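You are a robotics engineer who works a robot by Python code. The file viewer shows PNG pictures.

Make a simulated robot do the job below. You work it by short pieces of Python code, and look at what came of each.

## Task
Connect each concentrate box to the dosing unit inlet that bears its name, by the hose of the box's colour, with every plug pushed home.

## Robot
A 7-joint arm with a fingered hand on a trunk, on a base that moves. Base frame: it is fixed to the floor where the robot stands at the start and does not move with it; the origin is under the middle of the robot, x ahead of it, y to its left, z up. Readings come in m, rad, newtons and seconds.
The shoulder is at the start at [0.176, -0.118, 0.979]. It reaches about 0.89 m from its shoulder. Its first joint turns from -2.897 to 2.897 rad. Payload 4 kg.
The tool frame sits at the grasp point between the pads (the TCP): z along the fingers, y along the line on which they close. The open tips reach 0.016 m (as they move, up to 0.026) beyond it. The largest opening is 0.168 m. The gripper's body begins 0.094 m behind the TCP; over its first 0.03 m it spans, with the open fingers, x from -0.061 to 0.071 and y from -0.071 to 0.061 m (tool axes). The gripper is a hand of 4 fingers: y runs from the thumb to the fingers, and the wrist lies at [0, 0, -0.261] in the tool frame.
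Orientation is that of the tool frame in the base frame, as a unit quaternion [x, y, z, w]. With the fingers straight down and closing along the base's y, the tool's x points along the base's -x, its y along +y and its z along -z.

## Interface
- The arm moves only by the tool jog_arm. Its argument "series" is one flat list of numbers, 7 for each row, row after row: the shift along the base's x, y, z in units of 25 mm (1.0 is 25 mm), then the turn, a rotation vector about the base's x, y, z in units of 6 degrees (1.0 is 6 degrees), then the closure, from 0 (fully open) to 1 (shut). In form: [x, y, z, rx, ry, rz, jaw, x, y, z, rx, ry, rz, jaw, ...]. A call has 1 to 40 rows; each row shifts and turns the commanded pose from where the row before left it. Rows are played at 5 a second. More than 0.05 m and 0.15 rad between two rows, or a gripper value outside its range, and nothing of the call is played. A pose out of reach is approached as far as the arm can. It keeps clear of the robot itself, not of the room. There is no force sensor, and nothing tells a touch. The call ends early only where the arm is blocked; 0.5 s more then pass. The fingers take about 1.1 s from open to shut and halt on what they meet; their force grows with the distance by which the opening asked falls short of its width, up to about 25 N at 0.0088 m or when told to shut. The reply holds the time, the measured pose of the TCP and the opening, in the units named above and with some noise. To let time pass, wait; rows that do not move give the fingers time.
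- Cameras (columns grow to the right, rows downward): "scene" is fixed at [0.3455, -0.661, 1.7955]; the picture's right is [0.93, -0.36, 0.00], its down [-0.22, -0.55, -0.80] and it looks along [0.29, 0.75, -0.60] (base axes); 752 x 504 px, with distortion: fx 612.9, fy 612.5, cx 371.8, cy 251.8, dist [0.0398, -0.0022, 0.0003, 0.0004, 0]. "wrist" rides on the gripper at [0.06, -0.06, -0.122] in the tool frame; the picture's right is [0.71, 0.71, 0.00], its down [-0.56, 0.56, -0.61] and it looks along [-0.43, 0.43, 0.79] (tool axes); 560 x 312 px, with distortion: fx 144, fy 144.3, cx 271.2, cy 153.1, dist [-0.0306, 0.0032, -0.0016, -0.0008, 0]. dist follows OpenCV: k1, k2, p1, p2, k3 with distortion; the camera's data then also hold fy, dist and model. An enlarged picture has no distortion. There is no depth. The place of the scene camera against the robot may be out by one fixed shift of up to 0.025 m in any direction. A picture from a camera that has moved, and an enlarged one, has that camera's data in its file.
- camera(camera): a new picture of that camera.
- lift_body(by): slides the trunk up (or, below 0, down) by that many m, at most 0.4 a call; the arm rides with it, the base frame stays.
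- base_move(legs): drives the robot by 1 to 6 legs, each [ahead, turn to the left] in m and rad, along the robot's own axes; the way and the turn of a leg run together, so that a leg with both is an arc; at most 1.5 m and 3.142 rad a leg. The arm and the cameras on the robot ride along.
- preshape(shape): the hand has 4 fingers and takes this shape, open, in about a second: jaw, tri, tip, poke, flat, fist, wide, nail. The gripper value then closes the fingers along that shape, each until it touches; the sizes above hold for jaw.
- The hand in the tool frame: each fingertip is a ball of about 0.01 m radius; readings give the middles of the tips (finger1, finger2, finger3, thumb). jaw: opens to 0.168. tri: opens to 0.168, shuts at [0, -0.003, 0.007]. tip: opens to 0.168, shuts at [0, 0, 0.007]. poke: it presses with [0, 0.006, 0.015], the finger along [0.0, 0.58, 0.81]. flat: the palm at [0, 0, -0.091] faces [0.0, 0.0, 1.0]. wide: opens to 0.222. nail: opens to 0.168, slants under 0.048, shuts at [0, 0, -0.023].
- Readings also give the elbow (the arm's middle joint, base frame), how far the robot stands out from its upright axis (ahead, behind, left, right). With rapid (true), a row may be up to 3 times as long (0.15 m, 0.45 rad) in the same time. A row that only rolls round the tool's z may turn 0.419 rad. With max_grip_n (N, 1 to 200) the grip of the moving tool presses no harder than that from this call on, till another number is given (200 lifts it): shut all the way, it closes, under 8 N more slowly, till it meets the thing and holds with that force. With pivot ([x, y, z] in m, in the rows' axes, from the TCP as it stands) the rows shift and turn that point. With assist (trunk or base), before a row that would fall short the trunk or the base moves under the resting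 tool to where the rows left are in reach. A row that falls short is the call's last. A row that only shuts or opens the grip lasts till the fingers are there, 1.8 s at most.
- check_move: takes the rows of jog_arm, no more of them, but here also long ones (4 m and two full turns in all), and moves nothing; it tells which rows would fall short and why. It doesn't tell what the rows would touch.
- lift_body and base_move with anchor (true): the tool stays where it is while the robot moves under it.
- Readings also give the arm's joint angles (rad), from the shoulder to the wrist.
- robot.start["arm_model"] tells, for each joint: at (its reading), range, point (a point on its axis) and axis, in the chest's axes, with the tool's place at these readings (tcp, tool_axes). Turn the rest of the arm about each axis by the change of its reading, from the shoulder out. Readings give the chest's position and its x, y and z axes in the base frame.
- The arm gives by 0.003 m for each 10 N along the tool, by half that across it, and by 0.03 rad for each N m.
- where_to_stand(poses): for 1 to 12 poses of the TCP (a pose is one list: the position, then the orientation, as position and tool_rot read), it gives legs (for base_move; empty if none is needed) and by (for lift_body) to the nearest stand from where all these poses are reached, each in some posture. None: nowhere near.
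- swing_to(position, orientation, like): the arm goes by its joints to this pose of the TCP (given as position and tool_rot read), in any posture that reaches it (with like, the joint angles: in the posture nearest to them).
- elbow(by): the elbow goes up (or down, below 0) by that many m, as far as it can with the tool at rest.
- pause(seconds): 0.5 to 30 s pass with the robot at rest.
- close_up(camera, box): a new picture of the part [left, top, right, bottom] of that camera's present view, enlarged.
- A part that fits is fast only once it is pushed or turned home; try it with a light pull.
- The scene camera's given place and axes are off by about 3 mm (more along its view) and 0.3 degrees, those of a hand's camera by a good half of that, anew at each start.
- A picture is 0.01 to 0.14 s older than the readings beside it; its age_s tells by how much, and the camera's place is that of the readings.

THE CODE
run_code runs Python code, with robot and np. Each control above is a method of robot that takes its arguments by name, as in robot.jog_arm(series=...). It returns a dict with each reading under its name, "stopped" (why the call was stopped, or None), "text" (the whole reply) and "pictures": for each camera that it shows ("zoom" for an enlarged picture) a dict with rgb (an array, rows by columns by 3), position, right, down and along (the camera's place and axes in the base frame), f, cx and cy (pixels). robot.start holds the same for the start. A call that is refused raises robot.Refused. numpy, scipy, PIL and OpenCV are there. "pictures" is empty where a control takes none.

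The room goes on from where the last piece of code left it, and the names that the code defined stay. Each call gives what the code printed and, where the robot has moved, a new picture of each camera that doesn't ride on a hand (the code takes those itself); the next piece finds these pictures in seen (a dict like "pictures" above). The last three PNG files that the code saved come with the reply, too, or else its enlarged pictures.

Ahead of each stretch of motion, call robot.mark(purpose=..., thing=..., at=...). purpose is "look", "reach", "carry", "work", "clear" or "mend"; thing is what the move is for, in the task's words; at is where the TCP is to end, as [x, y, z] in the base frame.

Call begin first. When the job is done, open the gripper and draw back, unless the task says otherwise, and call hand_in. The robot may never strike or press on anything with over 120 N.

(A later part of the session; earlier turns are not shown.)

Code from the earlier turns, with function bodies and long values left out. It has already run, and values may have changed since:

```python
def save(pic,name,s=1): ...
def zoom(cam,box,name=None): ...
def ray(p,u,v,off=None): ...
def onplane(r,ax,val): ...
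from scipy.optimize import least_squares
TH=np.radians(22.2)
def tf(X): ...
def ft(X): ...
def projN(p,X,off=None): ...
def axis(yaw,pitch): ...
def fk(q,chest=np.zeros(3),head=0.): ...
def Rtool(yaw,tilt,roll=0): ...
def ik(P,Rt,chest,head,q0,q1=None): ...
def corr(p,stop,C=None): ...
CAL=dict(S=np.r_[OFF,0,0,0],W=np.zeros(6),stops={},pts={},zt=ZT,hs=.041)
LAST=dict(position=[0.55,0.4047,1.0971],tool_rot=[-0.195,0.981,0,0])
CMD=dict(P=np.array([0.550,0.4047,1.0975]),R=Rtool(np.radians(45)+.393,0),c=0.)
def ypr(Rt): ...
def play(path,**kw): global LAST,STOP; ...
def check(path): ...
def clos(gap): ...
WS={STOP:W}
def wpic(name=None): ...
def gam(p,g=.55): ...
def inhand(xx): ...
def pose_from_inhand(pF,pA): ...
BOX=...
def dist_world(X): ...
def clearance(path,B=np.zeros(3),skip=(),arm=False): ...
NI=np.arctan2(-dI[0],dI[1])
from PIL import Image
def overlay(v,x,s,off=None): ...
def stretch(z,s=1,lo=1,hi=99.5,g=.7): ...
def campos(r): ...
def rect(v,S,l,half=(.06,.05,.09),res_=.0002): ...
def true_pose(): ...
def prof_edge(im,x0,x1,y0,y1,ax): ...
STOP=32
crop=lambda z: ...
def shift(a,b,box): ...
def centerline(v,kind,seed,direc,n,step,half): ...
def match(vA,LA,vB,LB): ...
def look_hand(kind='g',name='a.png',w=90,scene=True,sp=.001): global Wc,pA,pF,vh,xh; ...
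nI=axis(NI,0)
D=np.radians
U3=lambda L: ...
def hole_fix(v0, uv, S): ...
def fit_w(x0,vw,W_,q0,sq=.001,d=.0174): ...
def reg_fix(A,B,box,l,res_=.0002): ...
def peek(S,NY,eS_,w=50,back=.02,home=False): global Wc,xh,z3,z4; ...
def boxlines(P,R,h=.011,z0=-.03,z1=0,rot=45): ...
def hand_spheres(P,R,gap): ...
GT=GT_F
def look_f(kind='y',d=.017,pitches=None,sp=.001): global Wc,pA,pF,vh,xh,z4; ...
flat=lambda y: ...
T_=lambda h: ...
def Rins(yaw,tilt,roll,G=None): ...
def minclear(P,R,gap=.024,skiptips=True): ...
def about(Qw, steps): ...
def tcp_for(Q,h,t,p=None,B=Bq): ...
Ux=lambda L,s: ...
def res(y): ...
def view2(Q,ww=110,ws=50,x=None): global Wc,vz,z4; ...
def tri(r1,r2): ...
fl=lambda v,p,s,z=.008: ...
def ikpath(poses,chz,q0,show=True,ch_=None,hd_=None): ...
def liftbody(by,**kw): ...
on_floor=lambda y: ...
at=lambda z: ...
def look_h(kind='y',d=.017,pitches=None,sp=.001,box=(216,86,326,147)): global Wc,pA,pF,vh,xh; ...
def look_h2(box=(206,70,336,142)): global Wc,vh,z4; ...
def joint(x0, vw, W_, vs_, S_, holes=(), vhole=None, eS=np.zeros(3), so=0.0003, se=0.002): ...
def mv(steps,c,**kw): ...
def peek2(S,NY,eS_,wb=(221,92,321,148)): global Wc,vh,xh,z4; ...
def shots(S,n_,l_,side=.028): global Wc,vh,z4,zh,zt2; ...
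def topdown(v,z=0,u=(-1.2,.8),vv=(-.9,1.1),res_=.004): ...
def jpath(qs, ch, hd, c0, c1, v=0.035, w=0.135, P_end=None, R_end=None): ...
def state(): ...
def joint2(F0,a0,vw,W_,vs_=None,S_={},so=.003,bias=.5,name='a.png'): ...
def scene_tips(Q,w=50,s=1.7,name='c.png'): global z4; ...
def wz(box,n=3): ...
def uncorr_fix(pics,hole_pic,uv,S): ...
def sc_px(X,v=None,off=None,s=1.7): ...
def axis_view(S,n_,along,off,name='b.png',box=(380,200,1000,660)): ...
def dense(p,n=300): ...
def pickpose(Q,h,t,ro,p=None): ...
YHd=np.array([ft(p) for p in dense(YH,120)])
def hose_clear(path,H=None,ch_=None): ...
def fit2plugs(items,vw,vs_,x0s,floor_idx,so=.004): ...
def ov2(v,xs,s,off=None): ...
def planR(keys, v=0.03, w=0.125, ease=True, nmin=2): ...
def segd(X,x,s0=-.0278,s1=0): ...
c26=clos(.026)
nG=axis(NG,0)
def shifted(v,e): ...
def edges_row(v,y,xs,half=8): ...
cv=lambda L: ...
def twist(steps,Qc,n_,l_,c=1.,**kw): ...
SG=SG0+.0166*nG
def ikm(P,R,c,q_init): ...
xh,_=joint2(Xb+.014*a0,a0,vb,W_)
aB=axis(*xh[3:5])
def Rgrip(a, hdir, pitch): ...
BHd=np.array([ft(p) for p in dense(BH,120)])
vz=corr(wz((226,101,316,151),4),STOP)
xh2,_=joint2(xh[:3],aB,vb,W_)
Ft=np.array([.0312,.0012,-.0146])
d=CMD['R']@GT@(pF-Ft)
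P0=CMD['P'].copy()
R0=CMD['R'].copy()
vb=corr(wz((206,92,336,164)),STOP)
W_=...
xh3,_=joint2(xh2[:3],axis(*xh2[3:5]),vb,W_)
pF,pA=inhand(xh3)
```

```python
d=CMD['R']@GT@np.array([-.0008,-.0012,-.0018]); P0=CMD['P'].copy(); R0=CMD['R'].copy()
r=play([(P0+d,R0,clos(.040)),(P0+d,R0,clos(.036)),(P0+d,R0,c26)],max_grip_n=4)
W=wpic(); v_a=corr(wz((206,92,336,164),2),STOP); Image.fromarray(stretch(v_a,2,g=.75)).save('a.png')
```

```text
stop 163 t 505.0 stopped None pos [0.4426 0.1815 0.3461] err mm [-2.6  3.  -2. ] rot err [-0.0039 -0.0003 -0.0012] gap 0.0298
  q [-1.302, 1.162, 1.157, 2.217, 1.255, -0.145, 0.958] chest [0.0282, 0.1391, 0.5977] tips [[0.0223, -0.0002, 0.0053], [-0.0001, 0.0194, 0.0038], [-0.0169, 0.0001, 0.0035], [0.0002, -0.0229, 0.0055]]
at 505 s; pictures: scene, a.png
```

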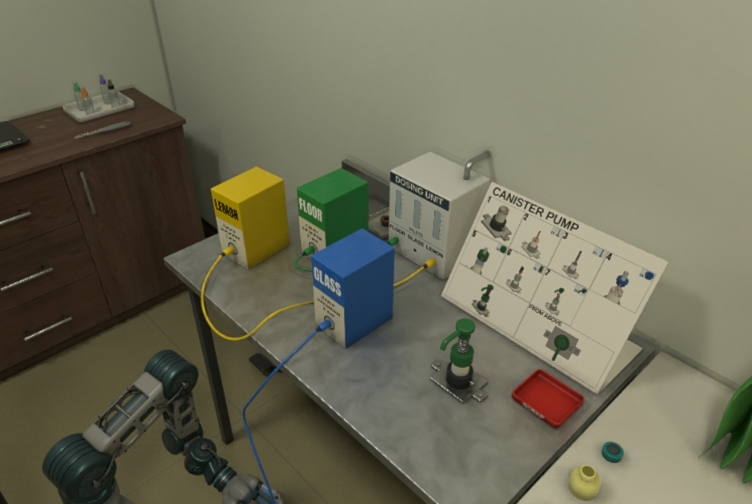

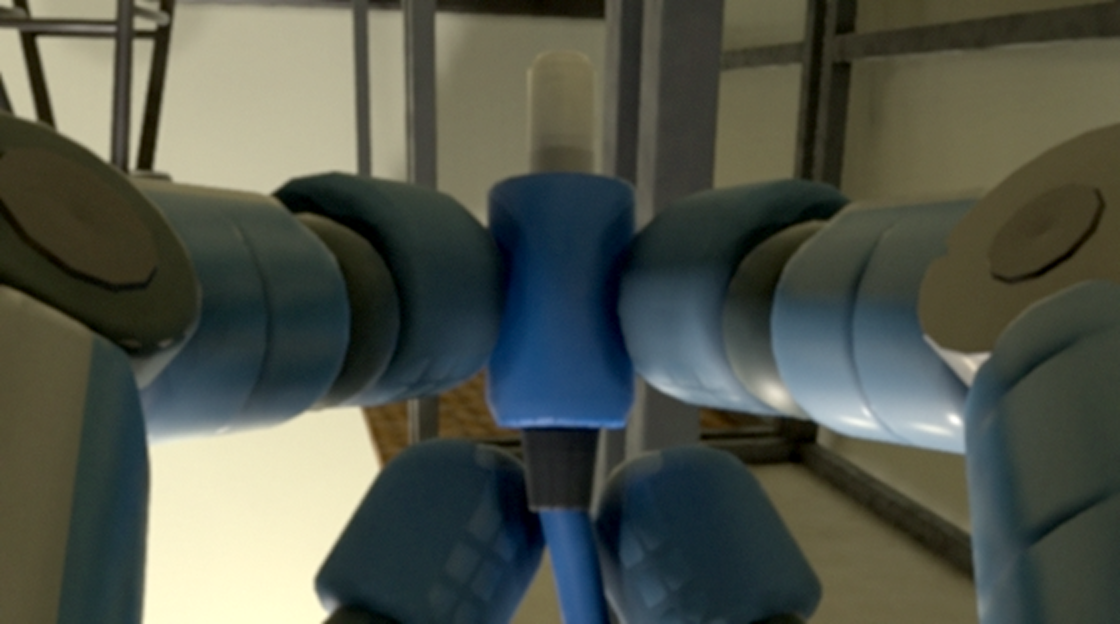

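```python
r=play([(CMD['P'].copy(),CMD['R'].copy(),1.0)],max_grip_n=12)
W=wpic(); vb=corr(wz((206,92,336,164),3),STOP); Image.fromarray(stretch(vb,2,g=.75)).save('b.png')
SI=CAL['pts']['Gin']; print(BOX, 'hose length',np.linalg.norm(np.diff(BHd,axis=0),axis=1).sum())
q0,ch,hd=state(); chI=ft([.225,.118,0.])
GHd=np.array([ft(p) for p in dense(np.array([[1.044,.166,.845],[1.02,.166,.845],[1.0,.166,.843],[.96,.168,.825],[.92,.175,.808]]),40)])
YId=np.array([ft(p) for p in dense(np.array([[1.044,.036,.845],[1.02,.036,.845],[1.0,.036,.843],[.96,.045,.825],[.92,.065,.81]]),40)])
def clr(P,R,c,q,gap=.024):
    q,e=ik(P,R,c,hd,q); J=fk(q,c,hd)[2]; S=hand_spheres(P,R,gap)+[('j5',J[4],.06),('fore',(J[3]+J[4])/2,.055),('elbow',J[3],.07),('upper',(J[2]+J[3])/2,.055)]
    w={}
    for nm,X,r_ in S:
        dd=dist_world(X); dd['gplug']=np.linalg.norm(GHd-X,axis=1).min()-.007; dd['yplug']=np.linalg.norm(YId-X,axis=1).min()-.007
        for k,d in dd.items():
            if k not in w or d-r_<w[k][0]: w[k]=(d-r_,nm)
    return q,e,{k:(round(v[0]*1e3),v[1]) for k,v in w.items() if v[0]<.035}
pFg=np.array([.029,.0012,-.0165])
for chz in (.998,1.058):
  for t,ro in ((33,-15),(33,-22),(33,-28)):
    c=chI+[0,0,chz]; q=np.array([-.8,1.25,.96,1.15,-.25,.5,2.11])
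    for back in (.044,.018,0):
        R=Rins(NI,D(t),D(ro)); P=SI-back*nI-R@GT@pFg; q,e,w=clr(P,R,c,q); print(chz,t,ro,back,'e %.2f'%e,q.round(2),w)
```

```text
stop 164 t 505.6 stopped None pos [0.4426 0.1815 0.3461] err mm [-2.6  3.  -2. ] rot err [-0.0039 -0.0003 -0.0012] gap 0.0295
  q [-1.302, 1.162, 1.157, 2.217, 1.255, -0.145, 0.958] chest [0.0282, 0.1391, 0.5977] tips [[0.0213, -0.0004, 0.0045], [0.0004, 0.0116, 0.0009], [-0.0128, -0.0001, 0.0022], [0.0003, -0.0217, 0.0046]]
{'blue': (0.7061, 0.8575999999999999, -0.007, 0.097, 1.006, 0), 'green': (0.857, 1.008, 0.235, 0.34, 1.006, 1.3), 'yellow': (0.7045, 0.855, 0.376, 0.481, 1.006, 6.6), 'du': (1.044, 1.19, 0.002, 0.2, 1.04, 0)} hose length 0.6364298854379635
0.998 33 -15 0.044 e 0.00 [-1.08  1.3   0.77  1.31  0.11  0.44  1.99] {'blue': (2, 'knuckle'), 'table': (13, 'tip'), 'gplug': (25, 'mid'), 'yplug': (17, 'tip')}
0.998 33 -15 0.018 e 0.00 [-1.01  1.2   0.82  1.21  0.12  0.49  1.99] {'blue': (17, 'j7'), 'du': (22, 'mid'), 'table': (13, 'tip'), 'gplug': (15, 'mid'), 'yplug': (23, 'tip')}
0.998 33 -15 0 e 0.00 [-0.95  1.13  0.86  1.14  0.14  0.52  2.  ] {'blue': (26, 'wrist'), 'du': (4, 'mid'), 'table': (13, 'tip'), 'gplug': (9, 'mid'), 'yplug': (18, 'mid')}
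0.998 33 -22 0.044 e 0.00 [-1.11  1.26  0.79  1.31  0.26  0.39  1.92] {'blue': (3, 'knuckle'), 'green': (23, 'wrist'), 'table': (12, 'tip'), 'gplug': (18, 'mid'), 'yplug': (17, 'tip')}
0.998 33 -22 0.018 e 0.00 [-1.03  1.16  0.84  1.21  0.28  0.44  1.92] {'blue': (29, 'knuckle'), 'green': (16, 'wrist'), 'du': (22, 'mid'), 'table': (12, 'tip'), 'gplug': (13, 'mid'), 'yplug': (22, 'tip')}
0.998 33 -22 0 e 0.00 [-0.98  1.09  0.88  1.13  0.29  0.47  1.92] {'green': (15, 'wrist'), 'du': (4, 'mid'), 'table': (12, 'tip'), 'gplug': (8, 'mid'), 'yplug': (23, 'mid')}
0.998 33 -28 0.044 e 0.00 [-1.13  1.22  0.81  1.31  0.38  0.34  1.87] {'blue': (6, 'knuckle'), 'green': (4, 'wrist'), 'table': (12, 'tip'), 'gplug': (12, 'mid'), 'yplug': (17, 'tip')}
0.998 33 -28 0.018 e 0.00 [-1.05  1.12  0.87  1.2   0.4   0.39  1.86] {'blue': (30, 'knuckle'), 'green': (-6, 'wrist'), 'du': (22, 'mid'), 'table': (12, 'tip'), 'gplug': (7, 'mid'), 'yplug': (21, 'tip')}
0.998 33 -28 0 e 0.00 [-0.99  1.05  0.91  1.13  0.41  0.42  1.85] {'green': (-7, 'wrist'), 'du': (4, 'mid'), 'table': (12, 'tip'), 'gplug': (6, 'mid'), 'yplug': (24, 'tip')}
1.058 33 -15 0.044 e 0.00 [-1.09  1.31  0.88  1.33  0.1   0.31  2.  ] {'blue': (2, 'knuckle'), 'table': (13, 'tip'), 'gplug': (25, 'mid'), 'yplug': (17, 'tip')}
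1.058 33 -15 0.018 e 0.00 [-1.01  1.21  0.94  1.23  0.12  0.36  2.01] {'blue': (17, 'j7'), 'du': (22, 'mid'), 'table': (13, 'tip'), 'gplug': (15, 'mid'), 'yplug': (23, 'tip')}
1.058 33 -15 0 e 0.00 [-0.96  1.14  0.98  1.15  0.13  0.39  2.01] {'blue': (26, 'wrist'), 'du': (4, 'mid'), 'table': (13, 'tip'), 'gplug': (9, 'mid'), 'yplug': (18, 'mid')}
1.058 33 -22 0.044 e 0.00 [-1.12  1.27  0.91  1.32  0.24  0.26  1.96] {'blue': (3, 'knuckle'), 'green': (23, 'wrist'), 'table': (12, 'tip'), 'gplug': (18, 'mid'), 'yplug': (17, 'tip')}
1.058 33 -22 0.018 e 0.00 [-1.04  1.17  0.96  1.22  0.26  0.31  1.95] {'blue': (29, 'knuckle'), 'green': (16, 'wrist'), 'du': (22, 'mid'), 'table': (12, 'tip'), 'gplug': (13, 'mid'), 'yplug': (22, 'tip')}
1.058 33 -22 0 e 0.00 [-0.98  1.1   1.    1.14  0.27  0.35  1.95] {'green': (15, 'wrist'), 'du': (4, 'mid'), 'table': (12, 'tip'), 'gplug': (8, 'mid'), 'yplug': (23, 'mid')}
1.058 33 -28 0.044 e 0.00 [-1.14  1.23  0.94  1.31  0.36  0.22  1.92] {'blue': (6, 'knuckle'), 'green': (4, 'wrist'), 'table': (12, 'tip'), 'gplug': (12, 'mid'), 'yplug': (17, 'tip')}
1.058 33 -28 0.018 e 0.00 [-1.06  1.13  0.99  1.21  0.38  0.27  1.91] {'blue': (30, 'knuckle'), 'green': (-6, 'wrist'), 'du': (22, 'mid'), 'table': (12, 'tip'), 'gplug': (7, 'mid'), 'yplug': (21, 'tip')}
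1.058 33 -28 0 e 0.00 [-1.    1.06  1.03  1.13  0.39  0.31  1.9 ] {'green': (-7, 'wrist'), 'du': (4, 'mid'), 'table': (12, 'tip'), 'gplug': (6, 'mid'), 'yplug': (24, 'tip')}
at 506 s; pictures: scene, b.png
```

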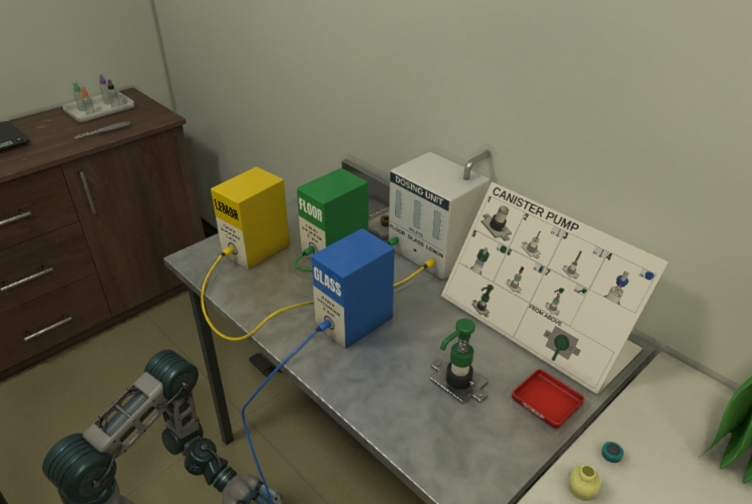

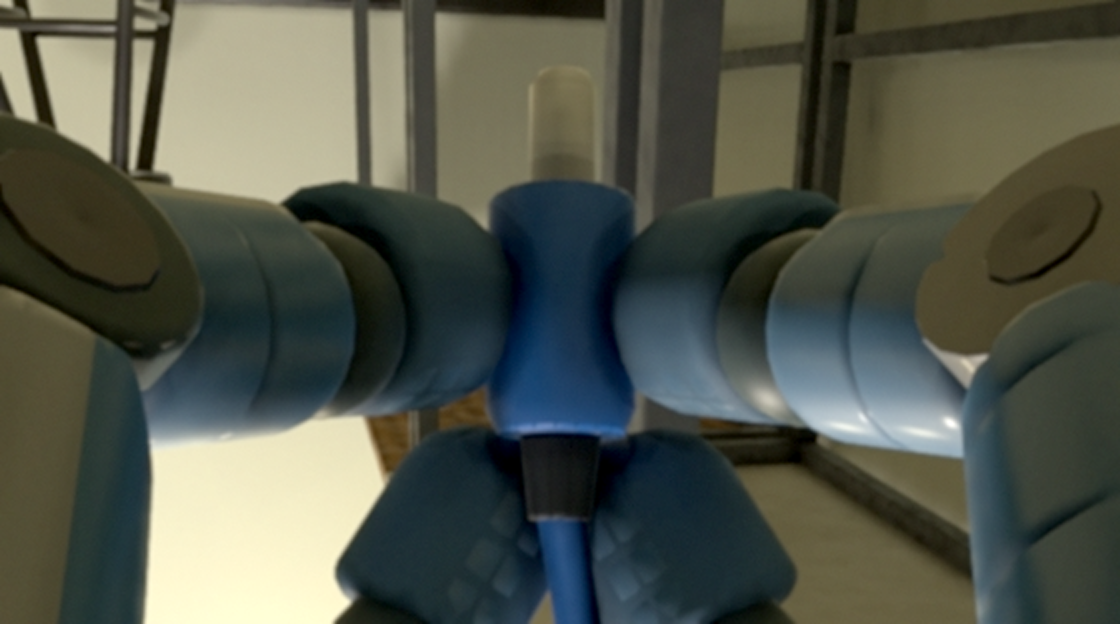

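```python
W_={'pin':Ux([(529,90),(531,160),(595,90),(593,160),(562,65),(539,72),(585,72)],2.),'sil':Ux([(489,212),(635,212),(503,189),(620,189),(562,180),(488,402),(634,402),(503,433),(618,434)],2.),'rel':Ux([(560,520)],2.)}
P_,R_=true_pose(); xh,_=joint2(P_+R_@GT@pF,R_@GT@pA,vb,W_); pF,pA=inhand(xh)
keys=[(ft([.462,.07,.372]),Rtool(T_(103),D(-56)),1.),(ft([.438,.16,.44]),Rtool(T_(93),D(-29)),1.),(ft([.425,.205,.53]),Rtool(T_(70),D(-5)),1.),(ft([.42,.20,.625]),Rtool(T_(42),D(8)),1.)]
path=planR(keys,v=.026,w=.11); check(path); clearance(path,arm=True); hose_clear(path); hose_clear(path[len(path)//2:],BHd[:65])
q=ikpath([(tf(p),np.degrees(ypr(R)[0]-TH),np.degrees(ypr(R)[1]),np.degrees(ypr(R)[2])) for p,R,c in path[::3]+path[-1:]],0.598,np.array(LAST['joint angles']))
# clearance during the trunk's rise
P,R,c=path[-1]; best={}
for dz in np.linspace(0,.4,21):
    for nm,X,r_ in hand_spheres(P+[0,0,dz],R,.024)+[('plug',P+[0,0,dz]+R@GT@(pF+.014*pA),.004)]:
        for k,d in (('table',dist_world(X)['table']),('yhose',np.linalg.norm(YHd-X,axis=1).min()),('bhose',np.linalg.norm(BHd[:50]-X,axis=1).min())):
            if k not in best or d-r_<best[k][0]: best[k]=(round(d-r_,3),nm,dz)
print(best)
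```

```text
rms 0.48 scene off [0. 0.] bias [0.1 0. ] sd mm [0.59 0.83 0.15]
in hand: F [ 0.0271  0.0015 -0.0163] yaw -0.2 pitch -37.0
20 rows: every row is in reach
fingertips at the last pose, as now bent (base frame): [[0.331, 0.355, 0.619], [0.315, 0.336, 0.62], [0.3, 0.344, 0.619], [0.304, 0.369, 0.619]]
clear mm: {} [-1.31  2.05 -0.22  1.85 -1.1   1.41  1.98]
hose clearance (np.float64(0.04704854114401279), 'cam', 18, array([0.54, 0.27, 0.76]))
hose clearance (np.float64(0.05777045848657848), 'mid', 4, array([0.5 , 0.12, 0.6 ]))
[0.4769 0.009  0.3507] 105.54394189978095 -68.20442538809199 err 0.00 [-1.31  1.16  1.09  2.26  1.21 -0.14  0.94] sh [0.18 0.28 0.6 ] el [0.43 0.32 0.69] j5 [0.42 0.32 0.47]
[0.4601 0.0774 0.3756] 102.04953872983275 -54.008467173884966 err 0.00 [-1.4   1.14  0.67  2.42  0.94  0.06  0.77] sh [0.17 0.28 0.6 ] el [0.35 0.33 0.78] j5 [0.4  0.34 0.57]
[0.4441 0.1379 0.4168] 95.70005472114883 -37.36798110476793 err 0.00 [-1.42  1.18  0.25  2.4   0.74  0.45  0.58] sh [0.16 0.28 0.6 ] el [0.26 0.31 0.84] j5 [0.39 0.34 0.67]
[0.4332 0.1777 0.464 ] 86.17357390081818 -22.28918847488836 err 0.00 [-1.4   1.27  0.    2.3   0.58  0.82  0.55] sh [0.17 0.28 0.6 ] el [0.2  0.29 0.86] j5 [0.38 0.31 0.75]
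[0.4261 0.2028 0.5139] 73.75706253860203 -9.035386077828909 err 0.00 [-1.34  1.38 -0.17  2.2   0.36  1.12  0.7 ] sh [0.18 0.28 0.6 ] el [0.17 0.28 0.86] j5 [0.37 0.27 0.8 ]
[0.4233 0.2052 0.5675] 58.55921784522005 0.3046613598321321 err 0.00 [-1.25  1.55 -0.32  2.12 -0.01  1.33  1.04] sh [0.19 0.28 0.6 ] el [0.14 0.29 0.86] j5 [0.35 0.23 0.85]
[0.4204 0.201  0.6191] 43.671480214841836 7.244369041353438 err 0.00 [-1.34  2.02 -0.23  1.88 -0.92  1.41  1.83] sh [0.18 0.28 0.6 ] el [0.16 0.3  0.86] j5 [0.32 0.16 0.88]
[0.42  0.2   0.625] 41.999999999999986 8.00000000000001 err 0.00 [-1.35  2.07 -0.2   1.83 -1.07  1.41  1.97] sh [0.17 0.28 0.6 ] el [0.16 0.29 0.86] j5 [0.32 0.15 0.89]
{'table': (np.float64(0.088), 'cam', np.float64(0.0)), 'yhose': (np.float64(0.048), 'cam', np.float64(0.0)), 'bhose': (np.float64(0.071), 'mid', np.float64(0.0))}
at 506 s; pictures: scene, a.png
```

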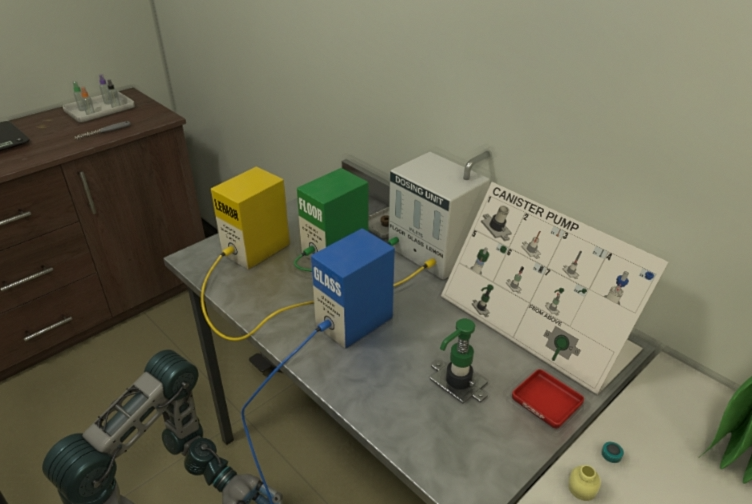

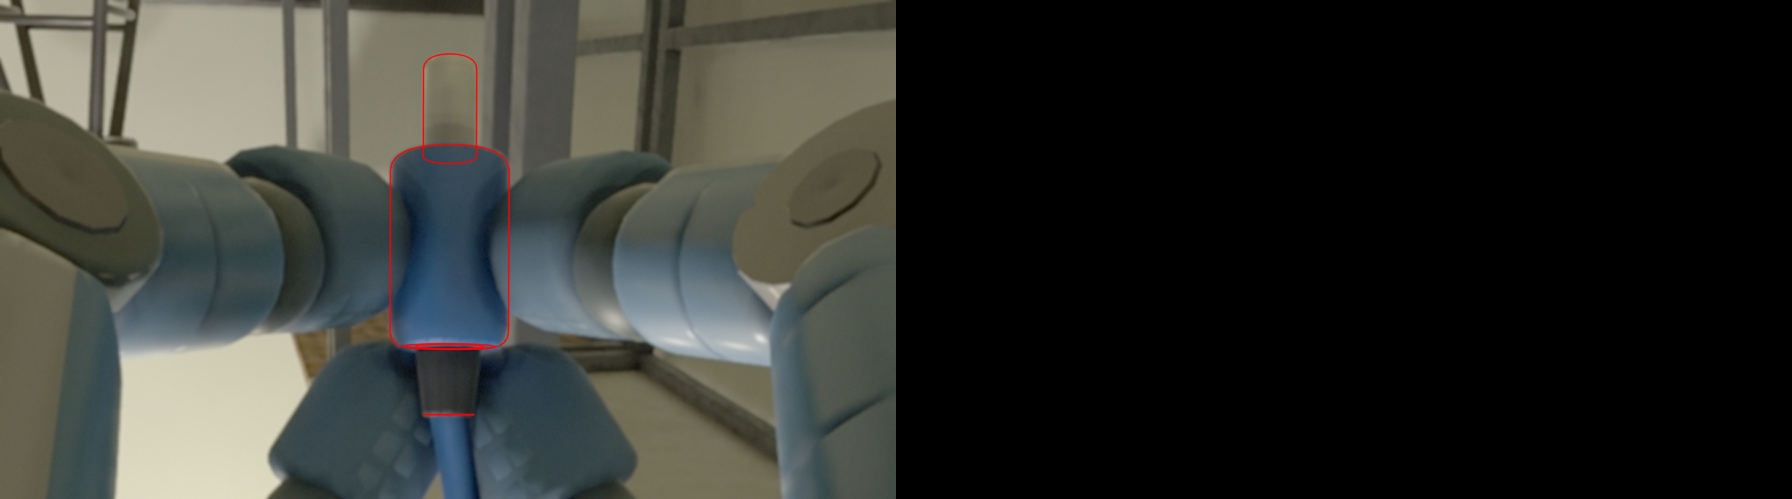

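```python
keys=[(ft([.462,.07,.372]),Rtool(T_(103),D(-56)),1.),(ft([.44,.16,.435]),Rtool(T_(93),D(-28)),1.),(ft([.432,.20,.51]),Rtool(T_(70),D(0)),1.),(ft([.435,.185,.595]),Rtool(T_(42),D(24)),1.)]
path=planR(keys,v=.026,w=.11); check(path); hose_clear(path); hose_clear(path[len(path)//2:],BHd[:65])
q=ikpath([(tf(p),np.degrees(ypr(R)[0]-TH),np.degrees(ypr(R)[1]),np.degrees(ypr(R)[2])) for p,R,c in path[-9::2]],0.598,np.array([-1.4,1.27,0,2.3,.58,.82,.55]))
robot.mark(purpose='carry',thing='second blue plug to the GLASS inlet',at=[float(v) for v in ft([0.98,0.10,0.848])])
r=play(path)
W=wpic(); save(gam(W),'a.png',2); vb=corr(wz((206,92,336,164),2),STOP); Image.fromarray(stretch(vb,2,g=.75)).save('b.png')
z=zoom('scene',[130,290,420,504]); save(gam(z,.7),'c.png',1.6)
```

```text
21 rows: every row is in reach
fingertips at the last pose, as now bent (base frame): [[0.351, 0.347, 0.593], [0.335, 0.329, 0.588], [0.32, 0.337, 0.587], [0.323, 0.361, 0.594]]
hose clearance (np.float64(0.053393692067598204), 'wrist', 11, array([0.54, 0.26, 0.76]))
hose clearance (np.float64(0.039602631085204856), 'mid', 10, array([0.51, 0.12, 0.64]))
[0.4324 0.1979 0.495 ] 74.3121507170951 -5.367084946217326 err 0.00 [-1.29  1.46 -0.17  2.25  0.19  1.05  0.73] sh [0.18 0.28 0.6 ] el [0.17 0.28 0.86] j5 [0.37 0.25 0.79]
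[0.432  0.1999 0.5222] 65.87543958590693 3.563760200982077 err 0.00 [-1.21  1.63 -0.27  2.24 -0.15  1.15  0.93] sh [0.2  0.27 0.6 ] el [0.16 0.29 0.86] j5 [0.36 0.2  0.81]
[0.4324 0.198  0.5505] 56.584533578552445 11.758156687351585 err 0.00 [-1.16  1.88 -0.33  2.22 -0.59  1.19  1.21] sh [0.2  0.27 0.6 ] el [0.17 0.3  0.86] j5 [0.33 0.16 0.83]
[0.4338 0.1912 0.5799] 47.02115392899738 19.96470650172627 err 0.00 [-1.16  2.17 -0.29  2.15 -1.05  1.18  1.53] sh [0.21 0.27 0.6 ] el [0.18 0.31 0.86] j5 [0.3  0.12 0.84]
[0.435 0.185 0.595] 42.0 23.999999999999996 err 0.00 [-1.15  2.29 -0.25  2.09 -1.26  1.15  1.69] sh [0.21 0.27 0.6 ] el [0.19 0.3  0.86] j5 [0.28 0.1  0.84]
stop 165 t 511.1 stopped None pos [0.3297 0.339  0.5931] err mm [-3.2  3.4 -1.9] rot err [-0.0054  0.0021 -0.0005] gap 0.0289
  q [-1.096, 2.262, -0.307, 2.152, -1.251, 1.157, 1.663] chest [0.0283, 0.1376, 0.5977] tips [[0.0204, 0.0001, 0.0052], [0.0004, 0.0116, 0.0009], [-0.0128, -0.0001, 0.0022], [0.0003, -0.0217, 0.0046]]
at 511 s; pictures: scene, a.png, b.png, c.png
```

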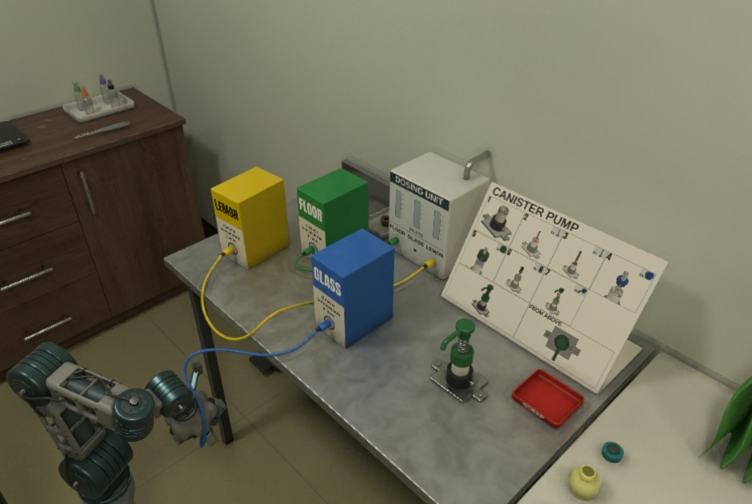

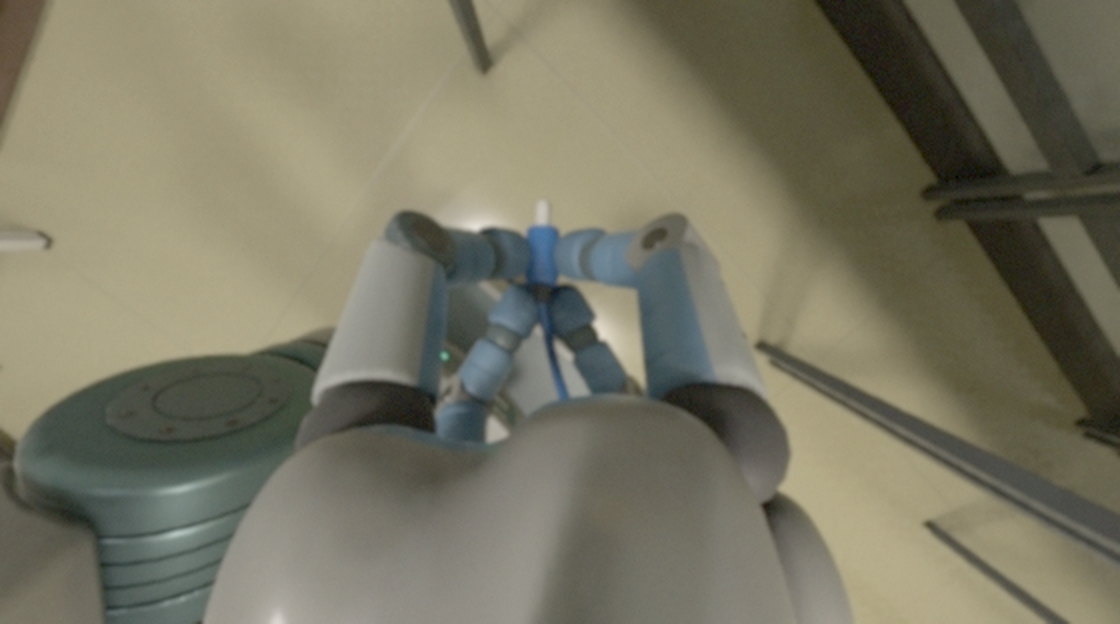

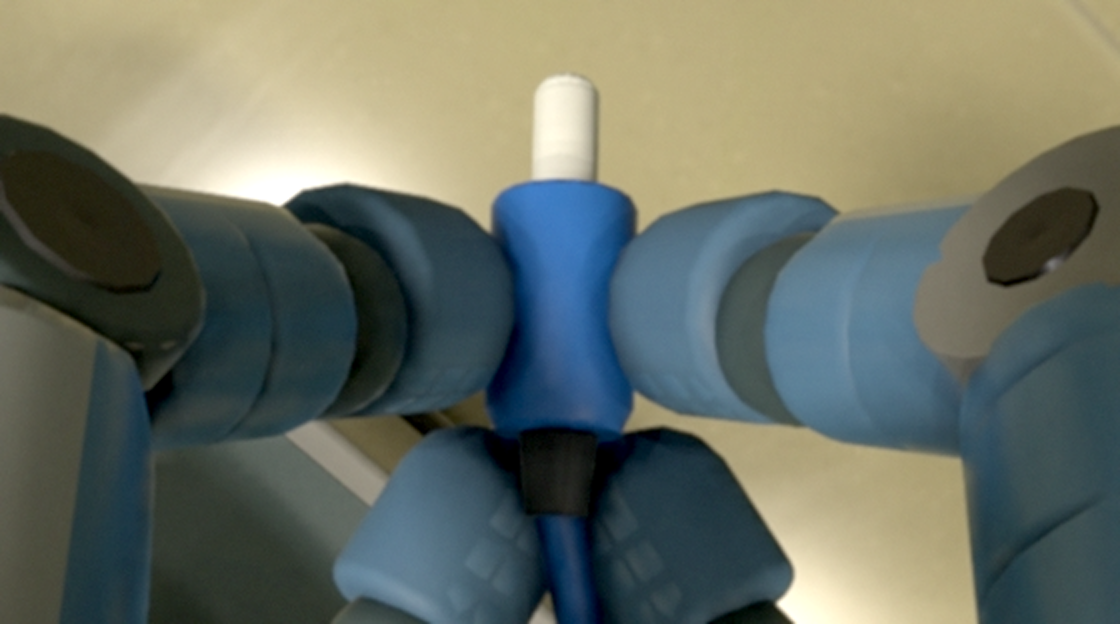

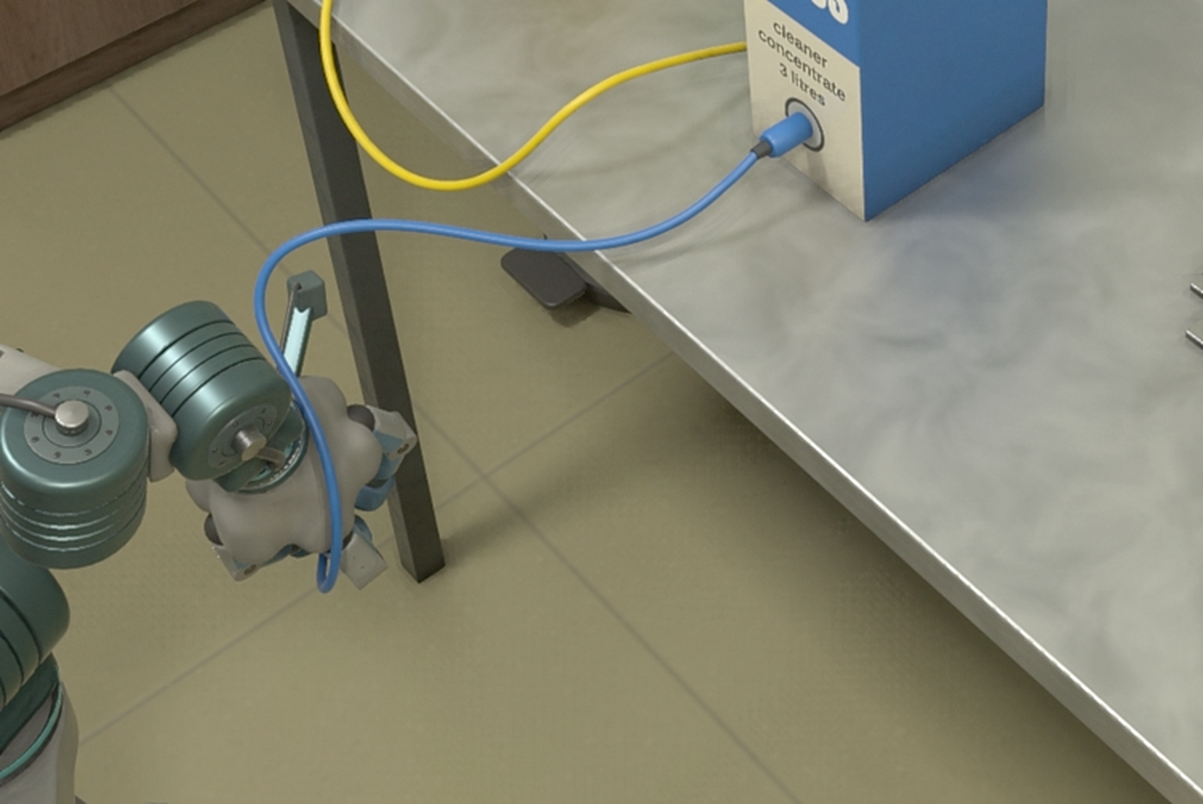

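```python
zc=corr(z,'S')
def hose3d(zc,sp,s,P0,a0,P1,a1,L,inits,n=28,wg=0.):
    d=dense(np.array(sp,float),400); cs=np.r_[0,np.cumsum(np.linalg.norm(np.diff(d,axis=0),axis=1))]; px=Ux(d,s)
    from scipy.spatial import cKDTree
    out=[]
    for init in inits:
        ii=np.linspace(0,399,n).astype(int); R_=[ray(zc,*px[i]) for i in ii]
        zz=np.interp(np.linspace(0,1,n),np.linspace(0,1,len(init)),init); X0=np.array([onplane(r,2,k) for r,k in zip(R_,zz)]); X0[0]=P0; X0[-1]=P1
        c0=np.r_[0,np.cumsum(np.linalg.norm(np.diff(X0,axis=0),axis=1))]; X0=np.array([np.interp(np.linspace(0,c0[-1],n),c0,X0[:,k]) for k in range(3)]).T
        tree=cKDTree(px); h=L/(n-1)
        def res(y):
            X=np.r_[[P0],y.reshape(-1,3),[P1]]; T=np.diff(X,axis=0); l=np.linalg.norm(T,axis=1); T=np.r_[[a0],T/l[:,None],[a1]]
            q=projN(zc,X[1:-1]); dd,j=tree.query(q); t=px[np.minimum(j+1,399)]-px[np.maximum(j-1,0)]; t/=np.linalg.norm(t,axis=1)[:,None]; e=q-px[j]
            w=np.where(np.arange(1,n-1)<n-3,1,.1)
            return np.r_[(l-h)/.001,np.diff(T,axis=0).ravel()*6,w*(e[:,0]*t[:,1]-e[:,1]*t[:,0])/1.5,w*(e*t).sum(1)/4]
        s_=least_squares(res,X0[1:-1].ravel(),x_scale=.01,max_nfev=150); out.append((s_.cost,np.r_[[P0],s_.x.reshape(-1,3),[P1]]))
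    return out
xh=pose_from_inhand(pF,pA); aB=axis(*xh[3:5]); P1=xh[:3]-.0378*aB; P0=SG-.0378*nG
sp=[(755,152),(725,186),(690,215),(645,235),(600,243),(500,238),(440,231),(380,226),(310,236),(275,260),(261,300),(270,345),(290,380),(308,415),(322,450),(333,485),(338,520),(335,560),(327,588),(321,575),(325,545),(345,520)]
res_=hose3d(zc,sp,1.6,P0,-nG,P1,aB,.615,[[.84,.81,.85,.88,.8,.65,.6],[.84,.8,.8,.8,.75,.65,.6],[.84,.82,.9,.95,.85,.7,.6]])
for cst,X in res_: print(round(cst,1),[tf(p).round(2).tolist() for p in X[::2]])
q0,ch,hd=state(); J=fk(q0,ch,hd)[2]; print('j5',tf(J[4]).round(3),'wrist',tf(J[5]).round(3),'TCP',tf(CMD['P']),'cam',tf(WS[STOP]['position']))
```

```text
24.6 [[0.67, 0.04, 0.85], [0.62, 0.04, 0.84], [0.58, 0.04, 0.85], [0.54, 0.05, 0.86], [0.5, 0.07, 0.88], [0.46, 0.09, 0.9], [0.43, 0.12, 0.89], [0.4, 0.13, 0.86], [0.4, 0.13, 0.81], [0.41, 0.12, 0.77], [0.41, 0.11, 0.72], [0.41, 0.12, 0.68], [0.41, 0.14, 0.64], [0.42, 0.17, 0.61]]
35.9 [[0.67, 0.04, 0.85], [0.63, 0.05, 0.83], [0.59, 0.07, 0.81], [0.57, 0.11, 0.8], [0.55, 0.15, 0.79], [0.52, 0.18, 0.79], [0.48, 0.2, 0.8], [0.44, 0.2, 0.81], [0.41, 0.17, 0.79], [0.41, 0.13, 0.76], [0.41, 0.11, 0.72], [0.41, 0.11, 0.68], [0.41, 0.14, 0.64], [0.42, 0.17, 0.61]]
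26.4 [[0.67, 0.04, 0.85], [0.62, 0.04, 0.84], [0.58, 0.04, 0.84], [0.54, 0.06, 0.86], [0.5, 0.08, 0.88], [0.46, 0.1, 0.89], [0.43, 0.13, 0.88], [0.4, 0.14, 0.85], [0.4, 0.13, 0.8], [0.41, 0.12, 0.76], [0.41, 0.11, 0.71], [0.4, 0.11, 0.67], [0.4, 0.14, 0.63], [0.41, 0.17, 0.61]]
j5 [0.28  0.111 0.836] wrist [0.355 0.118 0.83 ] TCP [0.435 0.185 0.595] cam [0.4548 0.2088 0.7378]
at 511 s; pictures: none, as the robot has not moved
```

```python
keys=[(ft([.43,.27,.60]),Rtool(T_(47),D(22)),1.),(ft([.43,.34,.62]),Rtool(T_(56),D(16)),1.)]
path=planR(keys,v=.022,w=.1); check(path); hose_clear(path); clearance(path,arm=True)
r=play(path)
W=wpic(); save(gam(W),'a.png',2); vb=corr(wz((206,92,336,164),2),STOP); Image.fromarray(stretch(vb,2,g=.75)).save('b.png')
z=zoom('scene',[100,260,400,480]); save(gam(z,.7),'c.png',1.6)
```

```text
9 rows: every row is in reach
fingertips at the last pose, as now bent (base frame): [[0.284, 0.493, 0.616], [0.274, 0.471, 0.614], [0.257, 0.475, 0.613], [0.255, 0.5, 0.616]]
hose clearance (np.float64(0.06463046057916433), 'cam', 3, array([0.53, 0.29, 0.76]))
clear mm: {} [-1.34  1.63 -0.33  1.99 -1.    1.25  2.08]
stop 166 t 513.3 stopped None pos [0.2678 0.482  0.617 ] err mm [-1.9  4.7 -3. ] rot err [-0.0015  0.002   0.0004] gap 0.0289
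  q [-1.312, 1.581, -0.344, 2.018, -0.956, 1.248, 2.059] chest [0.0283, 0.1377, 0.5977] tips [[0.0204, 0.0001, 0.0052], [0.0004, 0.0116, 0.0009], [-0.0128, -0.0001, 0.0022], [0.0003, -0.0217, 0.0046]]
at 513 s; pictures: scene, a.png, b.png, c.png
```

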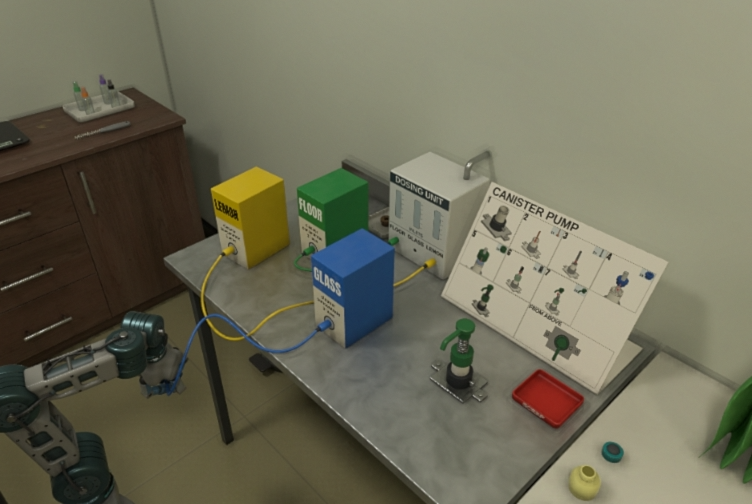

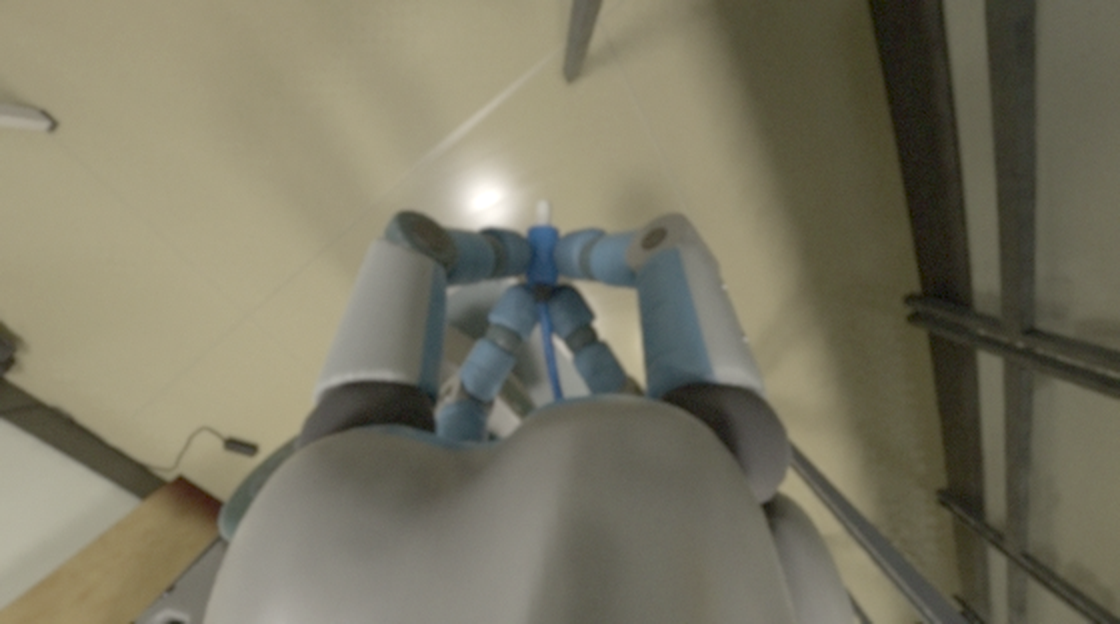

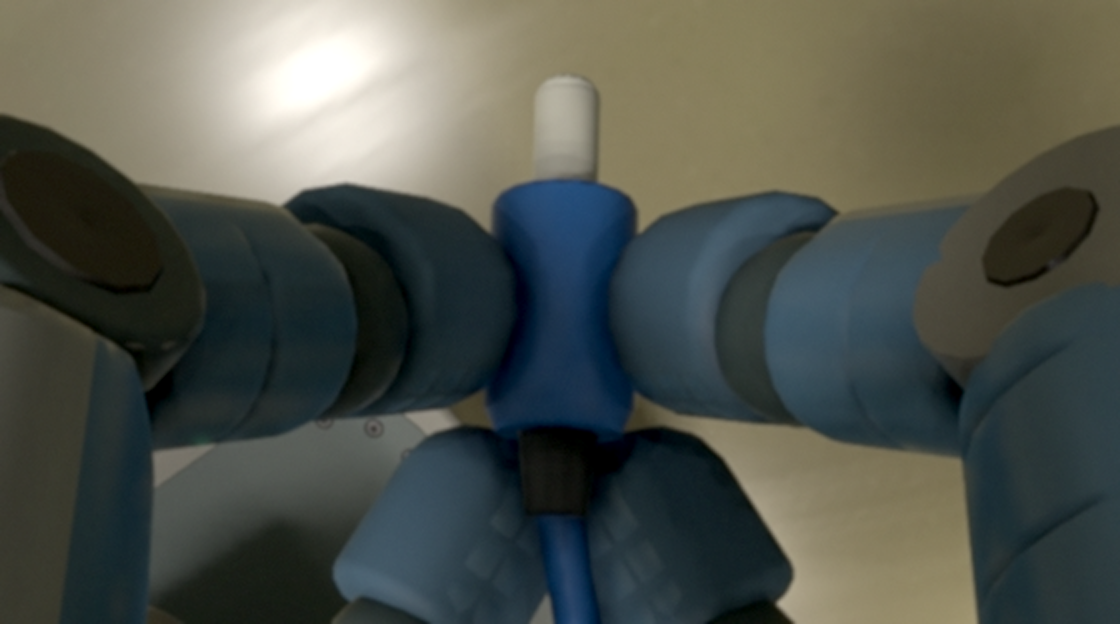

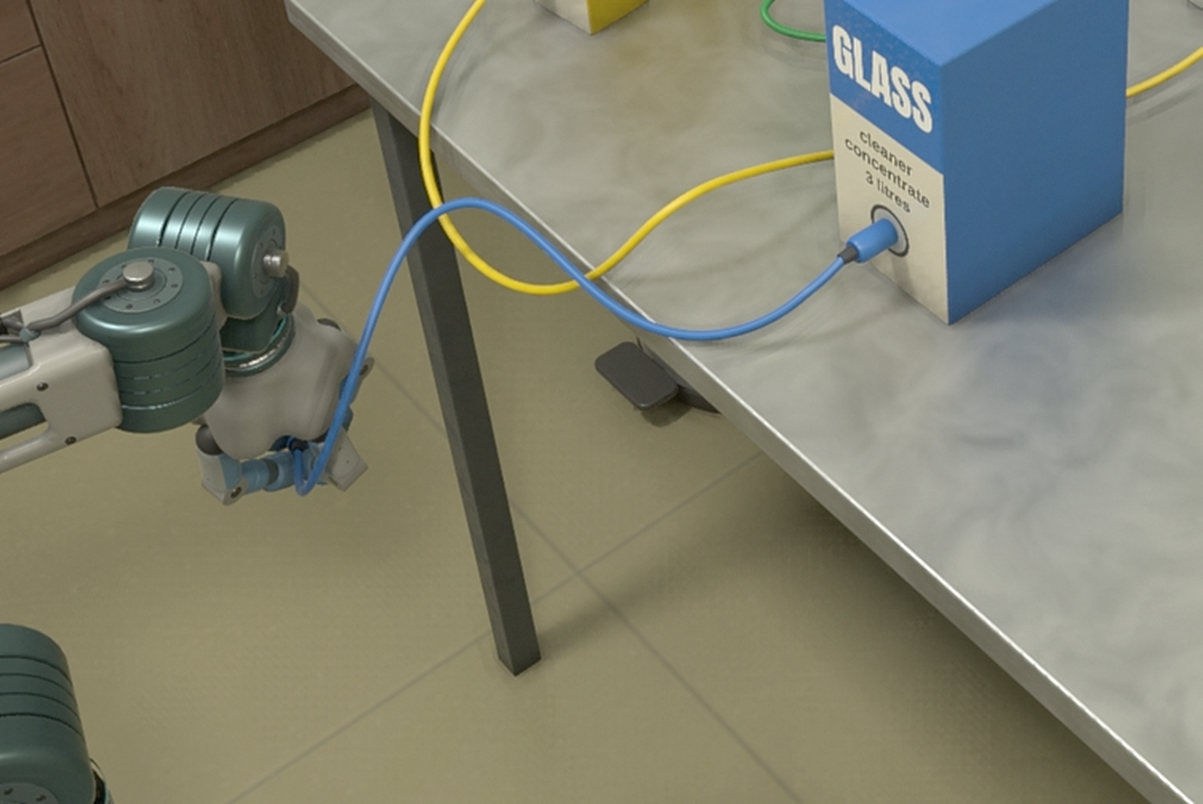

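```python
r=liftbody(0.2)
W=wpic(); save(gam(W),'a.png',2); vb=corr(wz((206,92,336,164),2),STOP); Image.fromarray(stretch(vb,2,g=.75)).save('b.png')
z=zoom('scene',[80,190,400,420]); save(gam(z,.7),'c.png',1.6)
```

```text
stop 167 None [0.2681 0.4827 0.817 ] err [-1.6  5.4 -3. ] [-0.      0.0047 -0.0011] q [-1.328, 1.599, -0.33, 2.002, -0.965, 1.248, 2.068] elbow [0.1282 0.2953 1.0616] [0.0285, 0.1385, 0.7983]
at 516 s; pictures: scene, a.png, b.png, c.png
```

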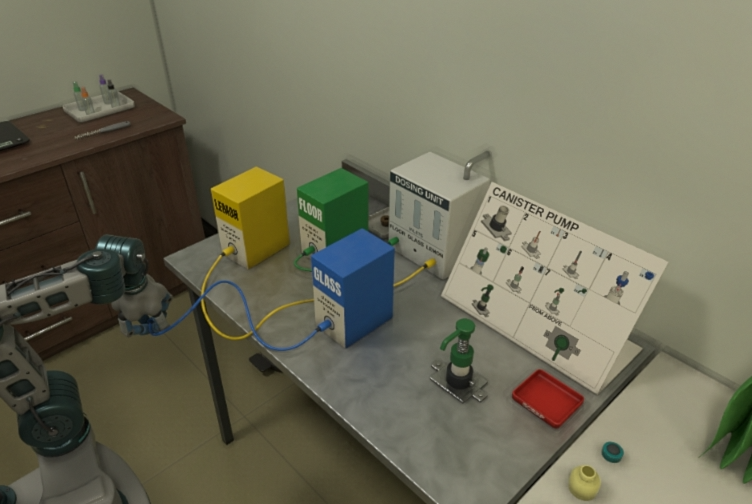

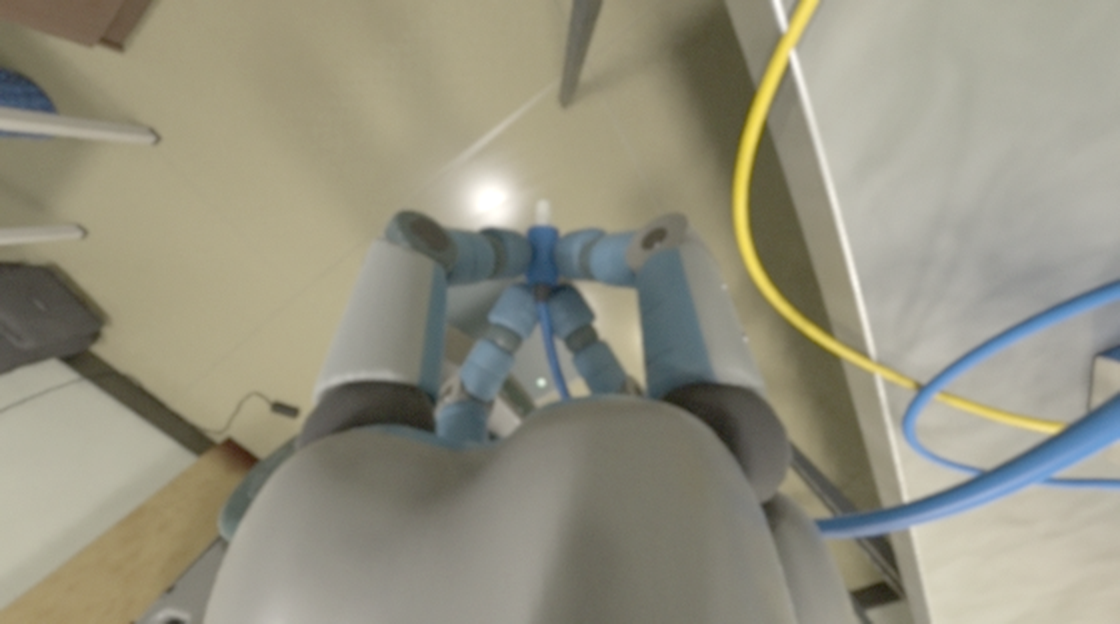

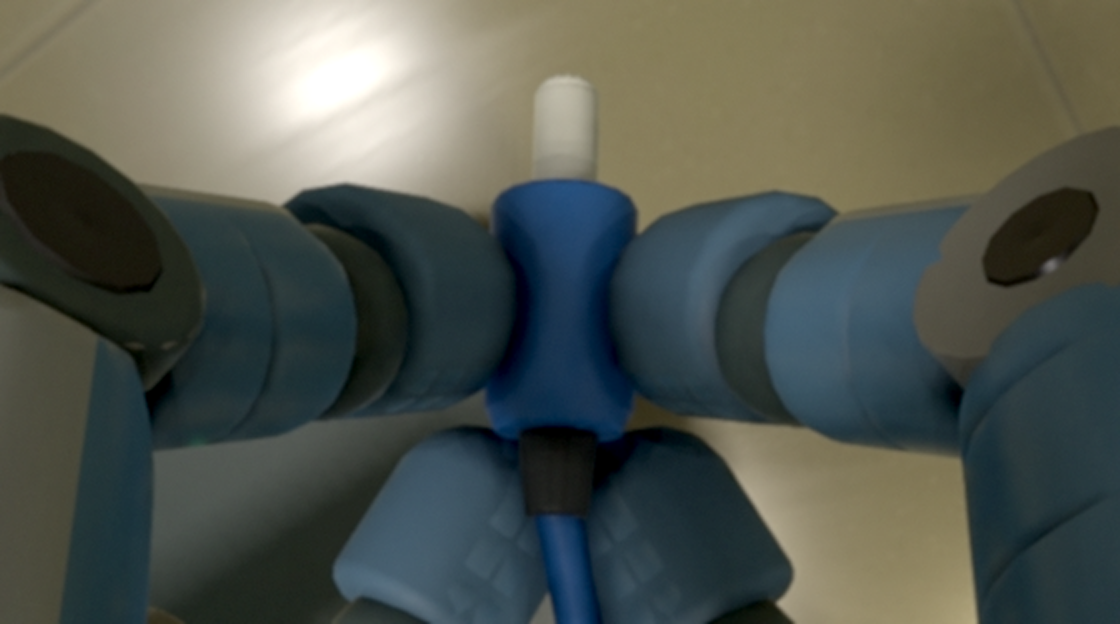

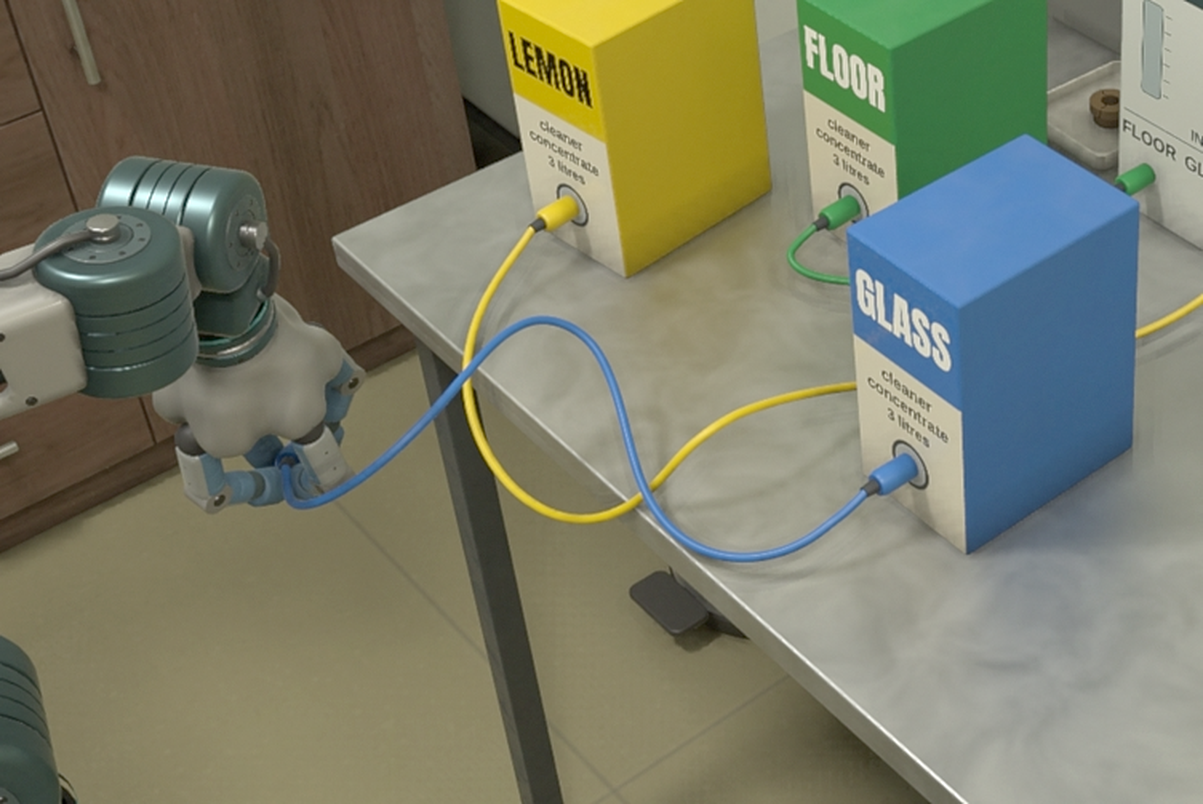

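```python
r=liftbody(0.2)
W=wpic(); save(gam(W),'a.png',2); vb=corr(wz((206,92,336,164),2),STOP); Image.fromarray(stretch(vb,2,g=.75)).save('b.png')
z=zoom('scene',[80,160,420,400]); save(gam(z,.7),'c.png',1.6)
```

```text
stop 168 None [0.2675 0.4828 1.0174] err [-2.2  5.5 -2.6] [-0.      0.0047 -0.0011] q [-1.335, 1.604, -0.328, 2.005, -0.956, 1.244, 2.059] elbow [0.1284 0.2935 1.2587] [0.027, 0.1396, 0.9993]
at 519 s; pictures: scene, a.png, b.png, c.png
```

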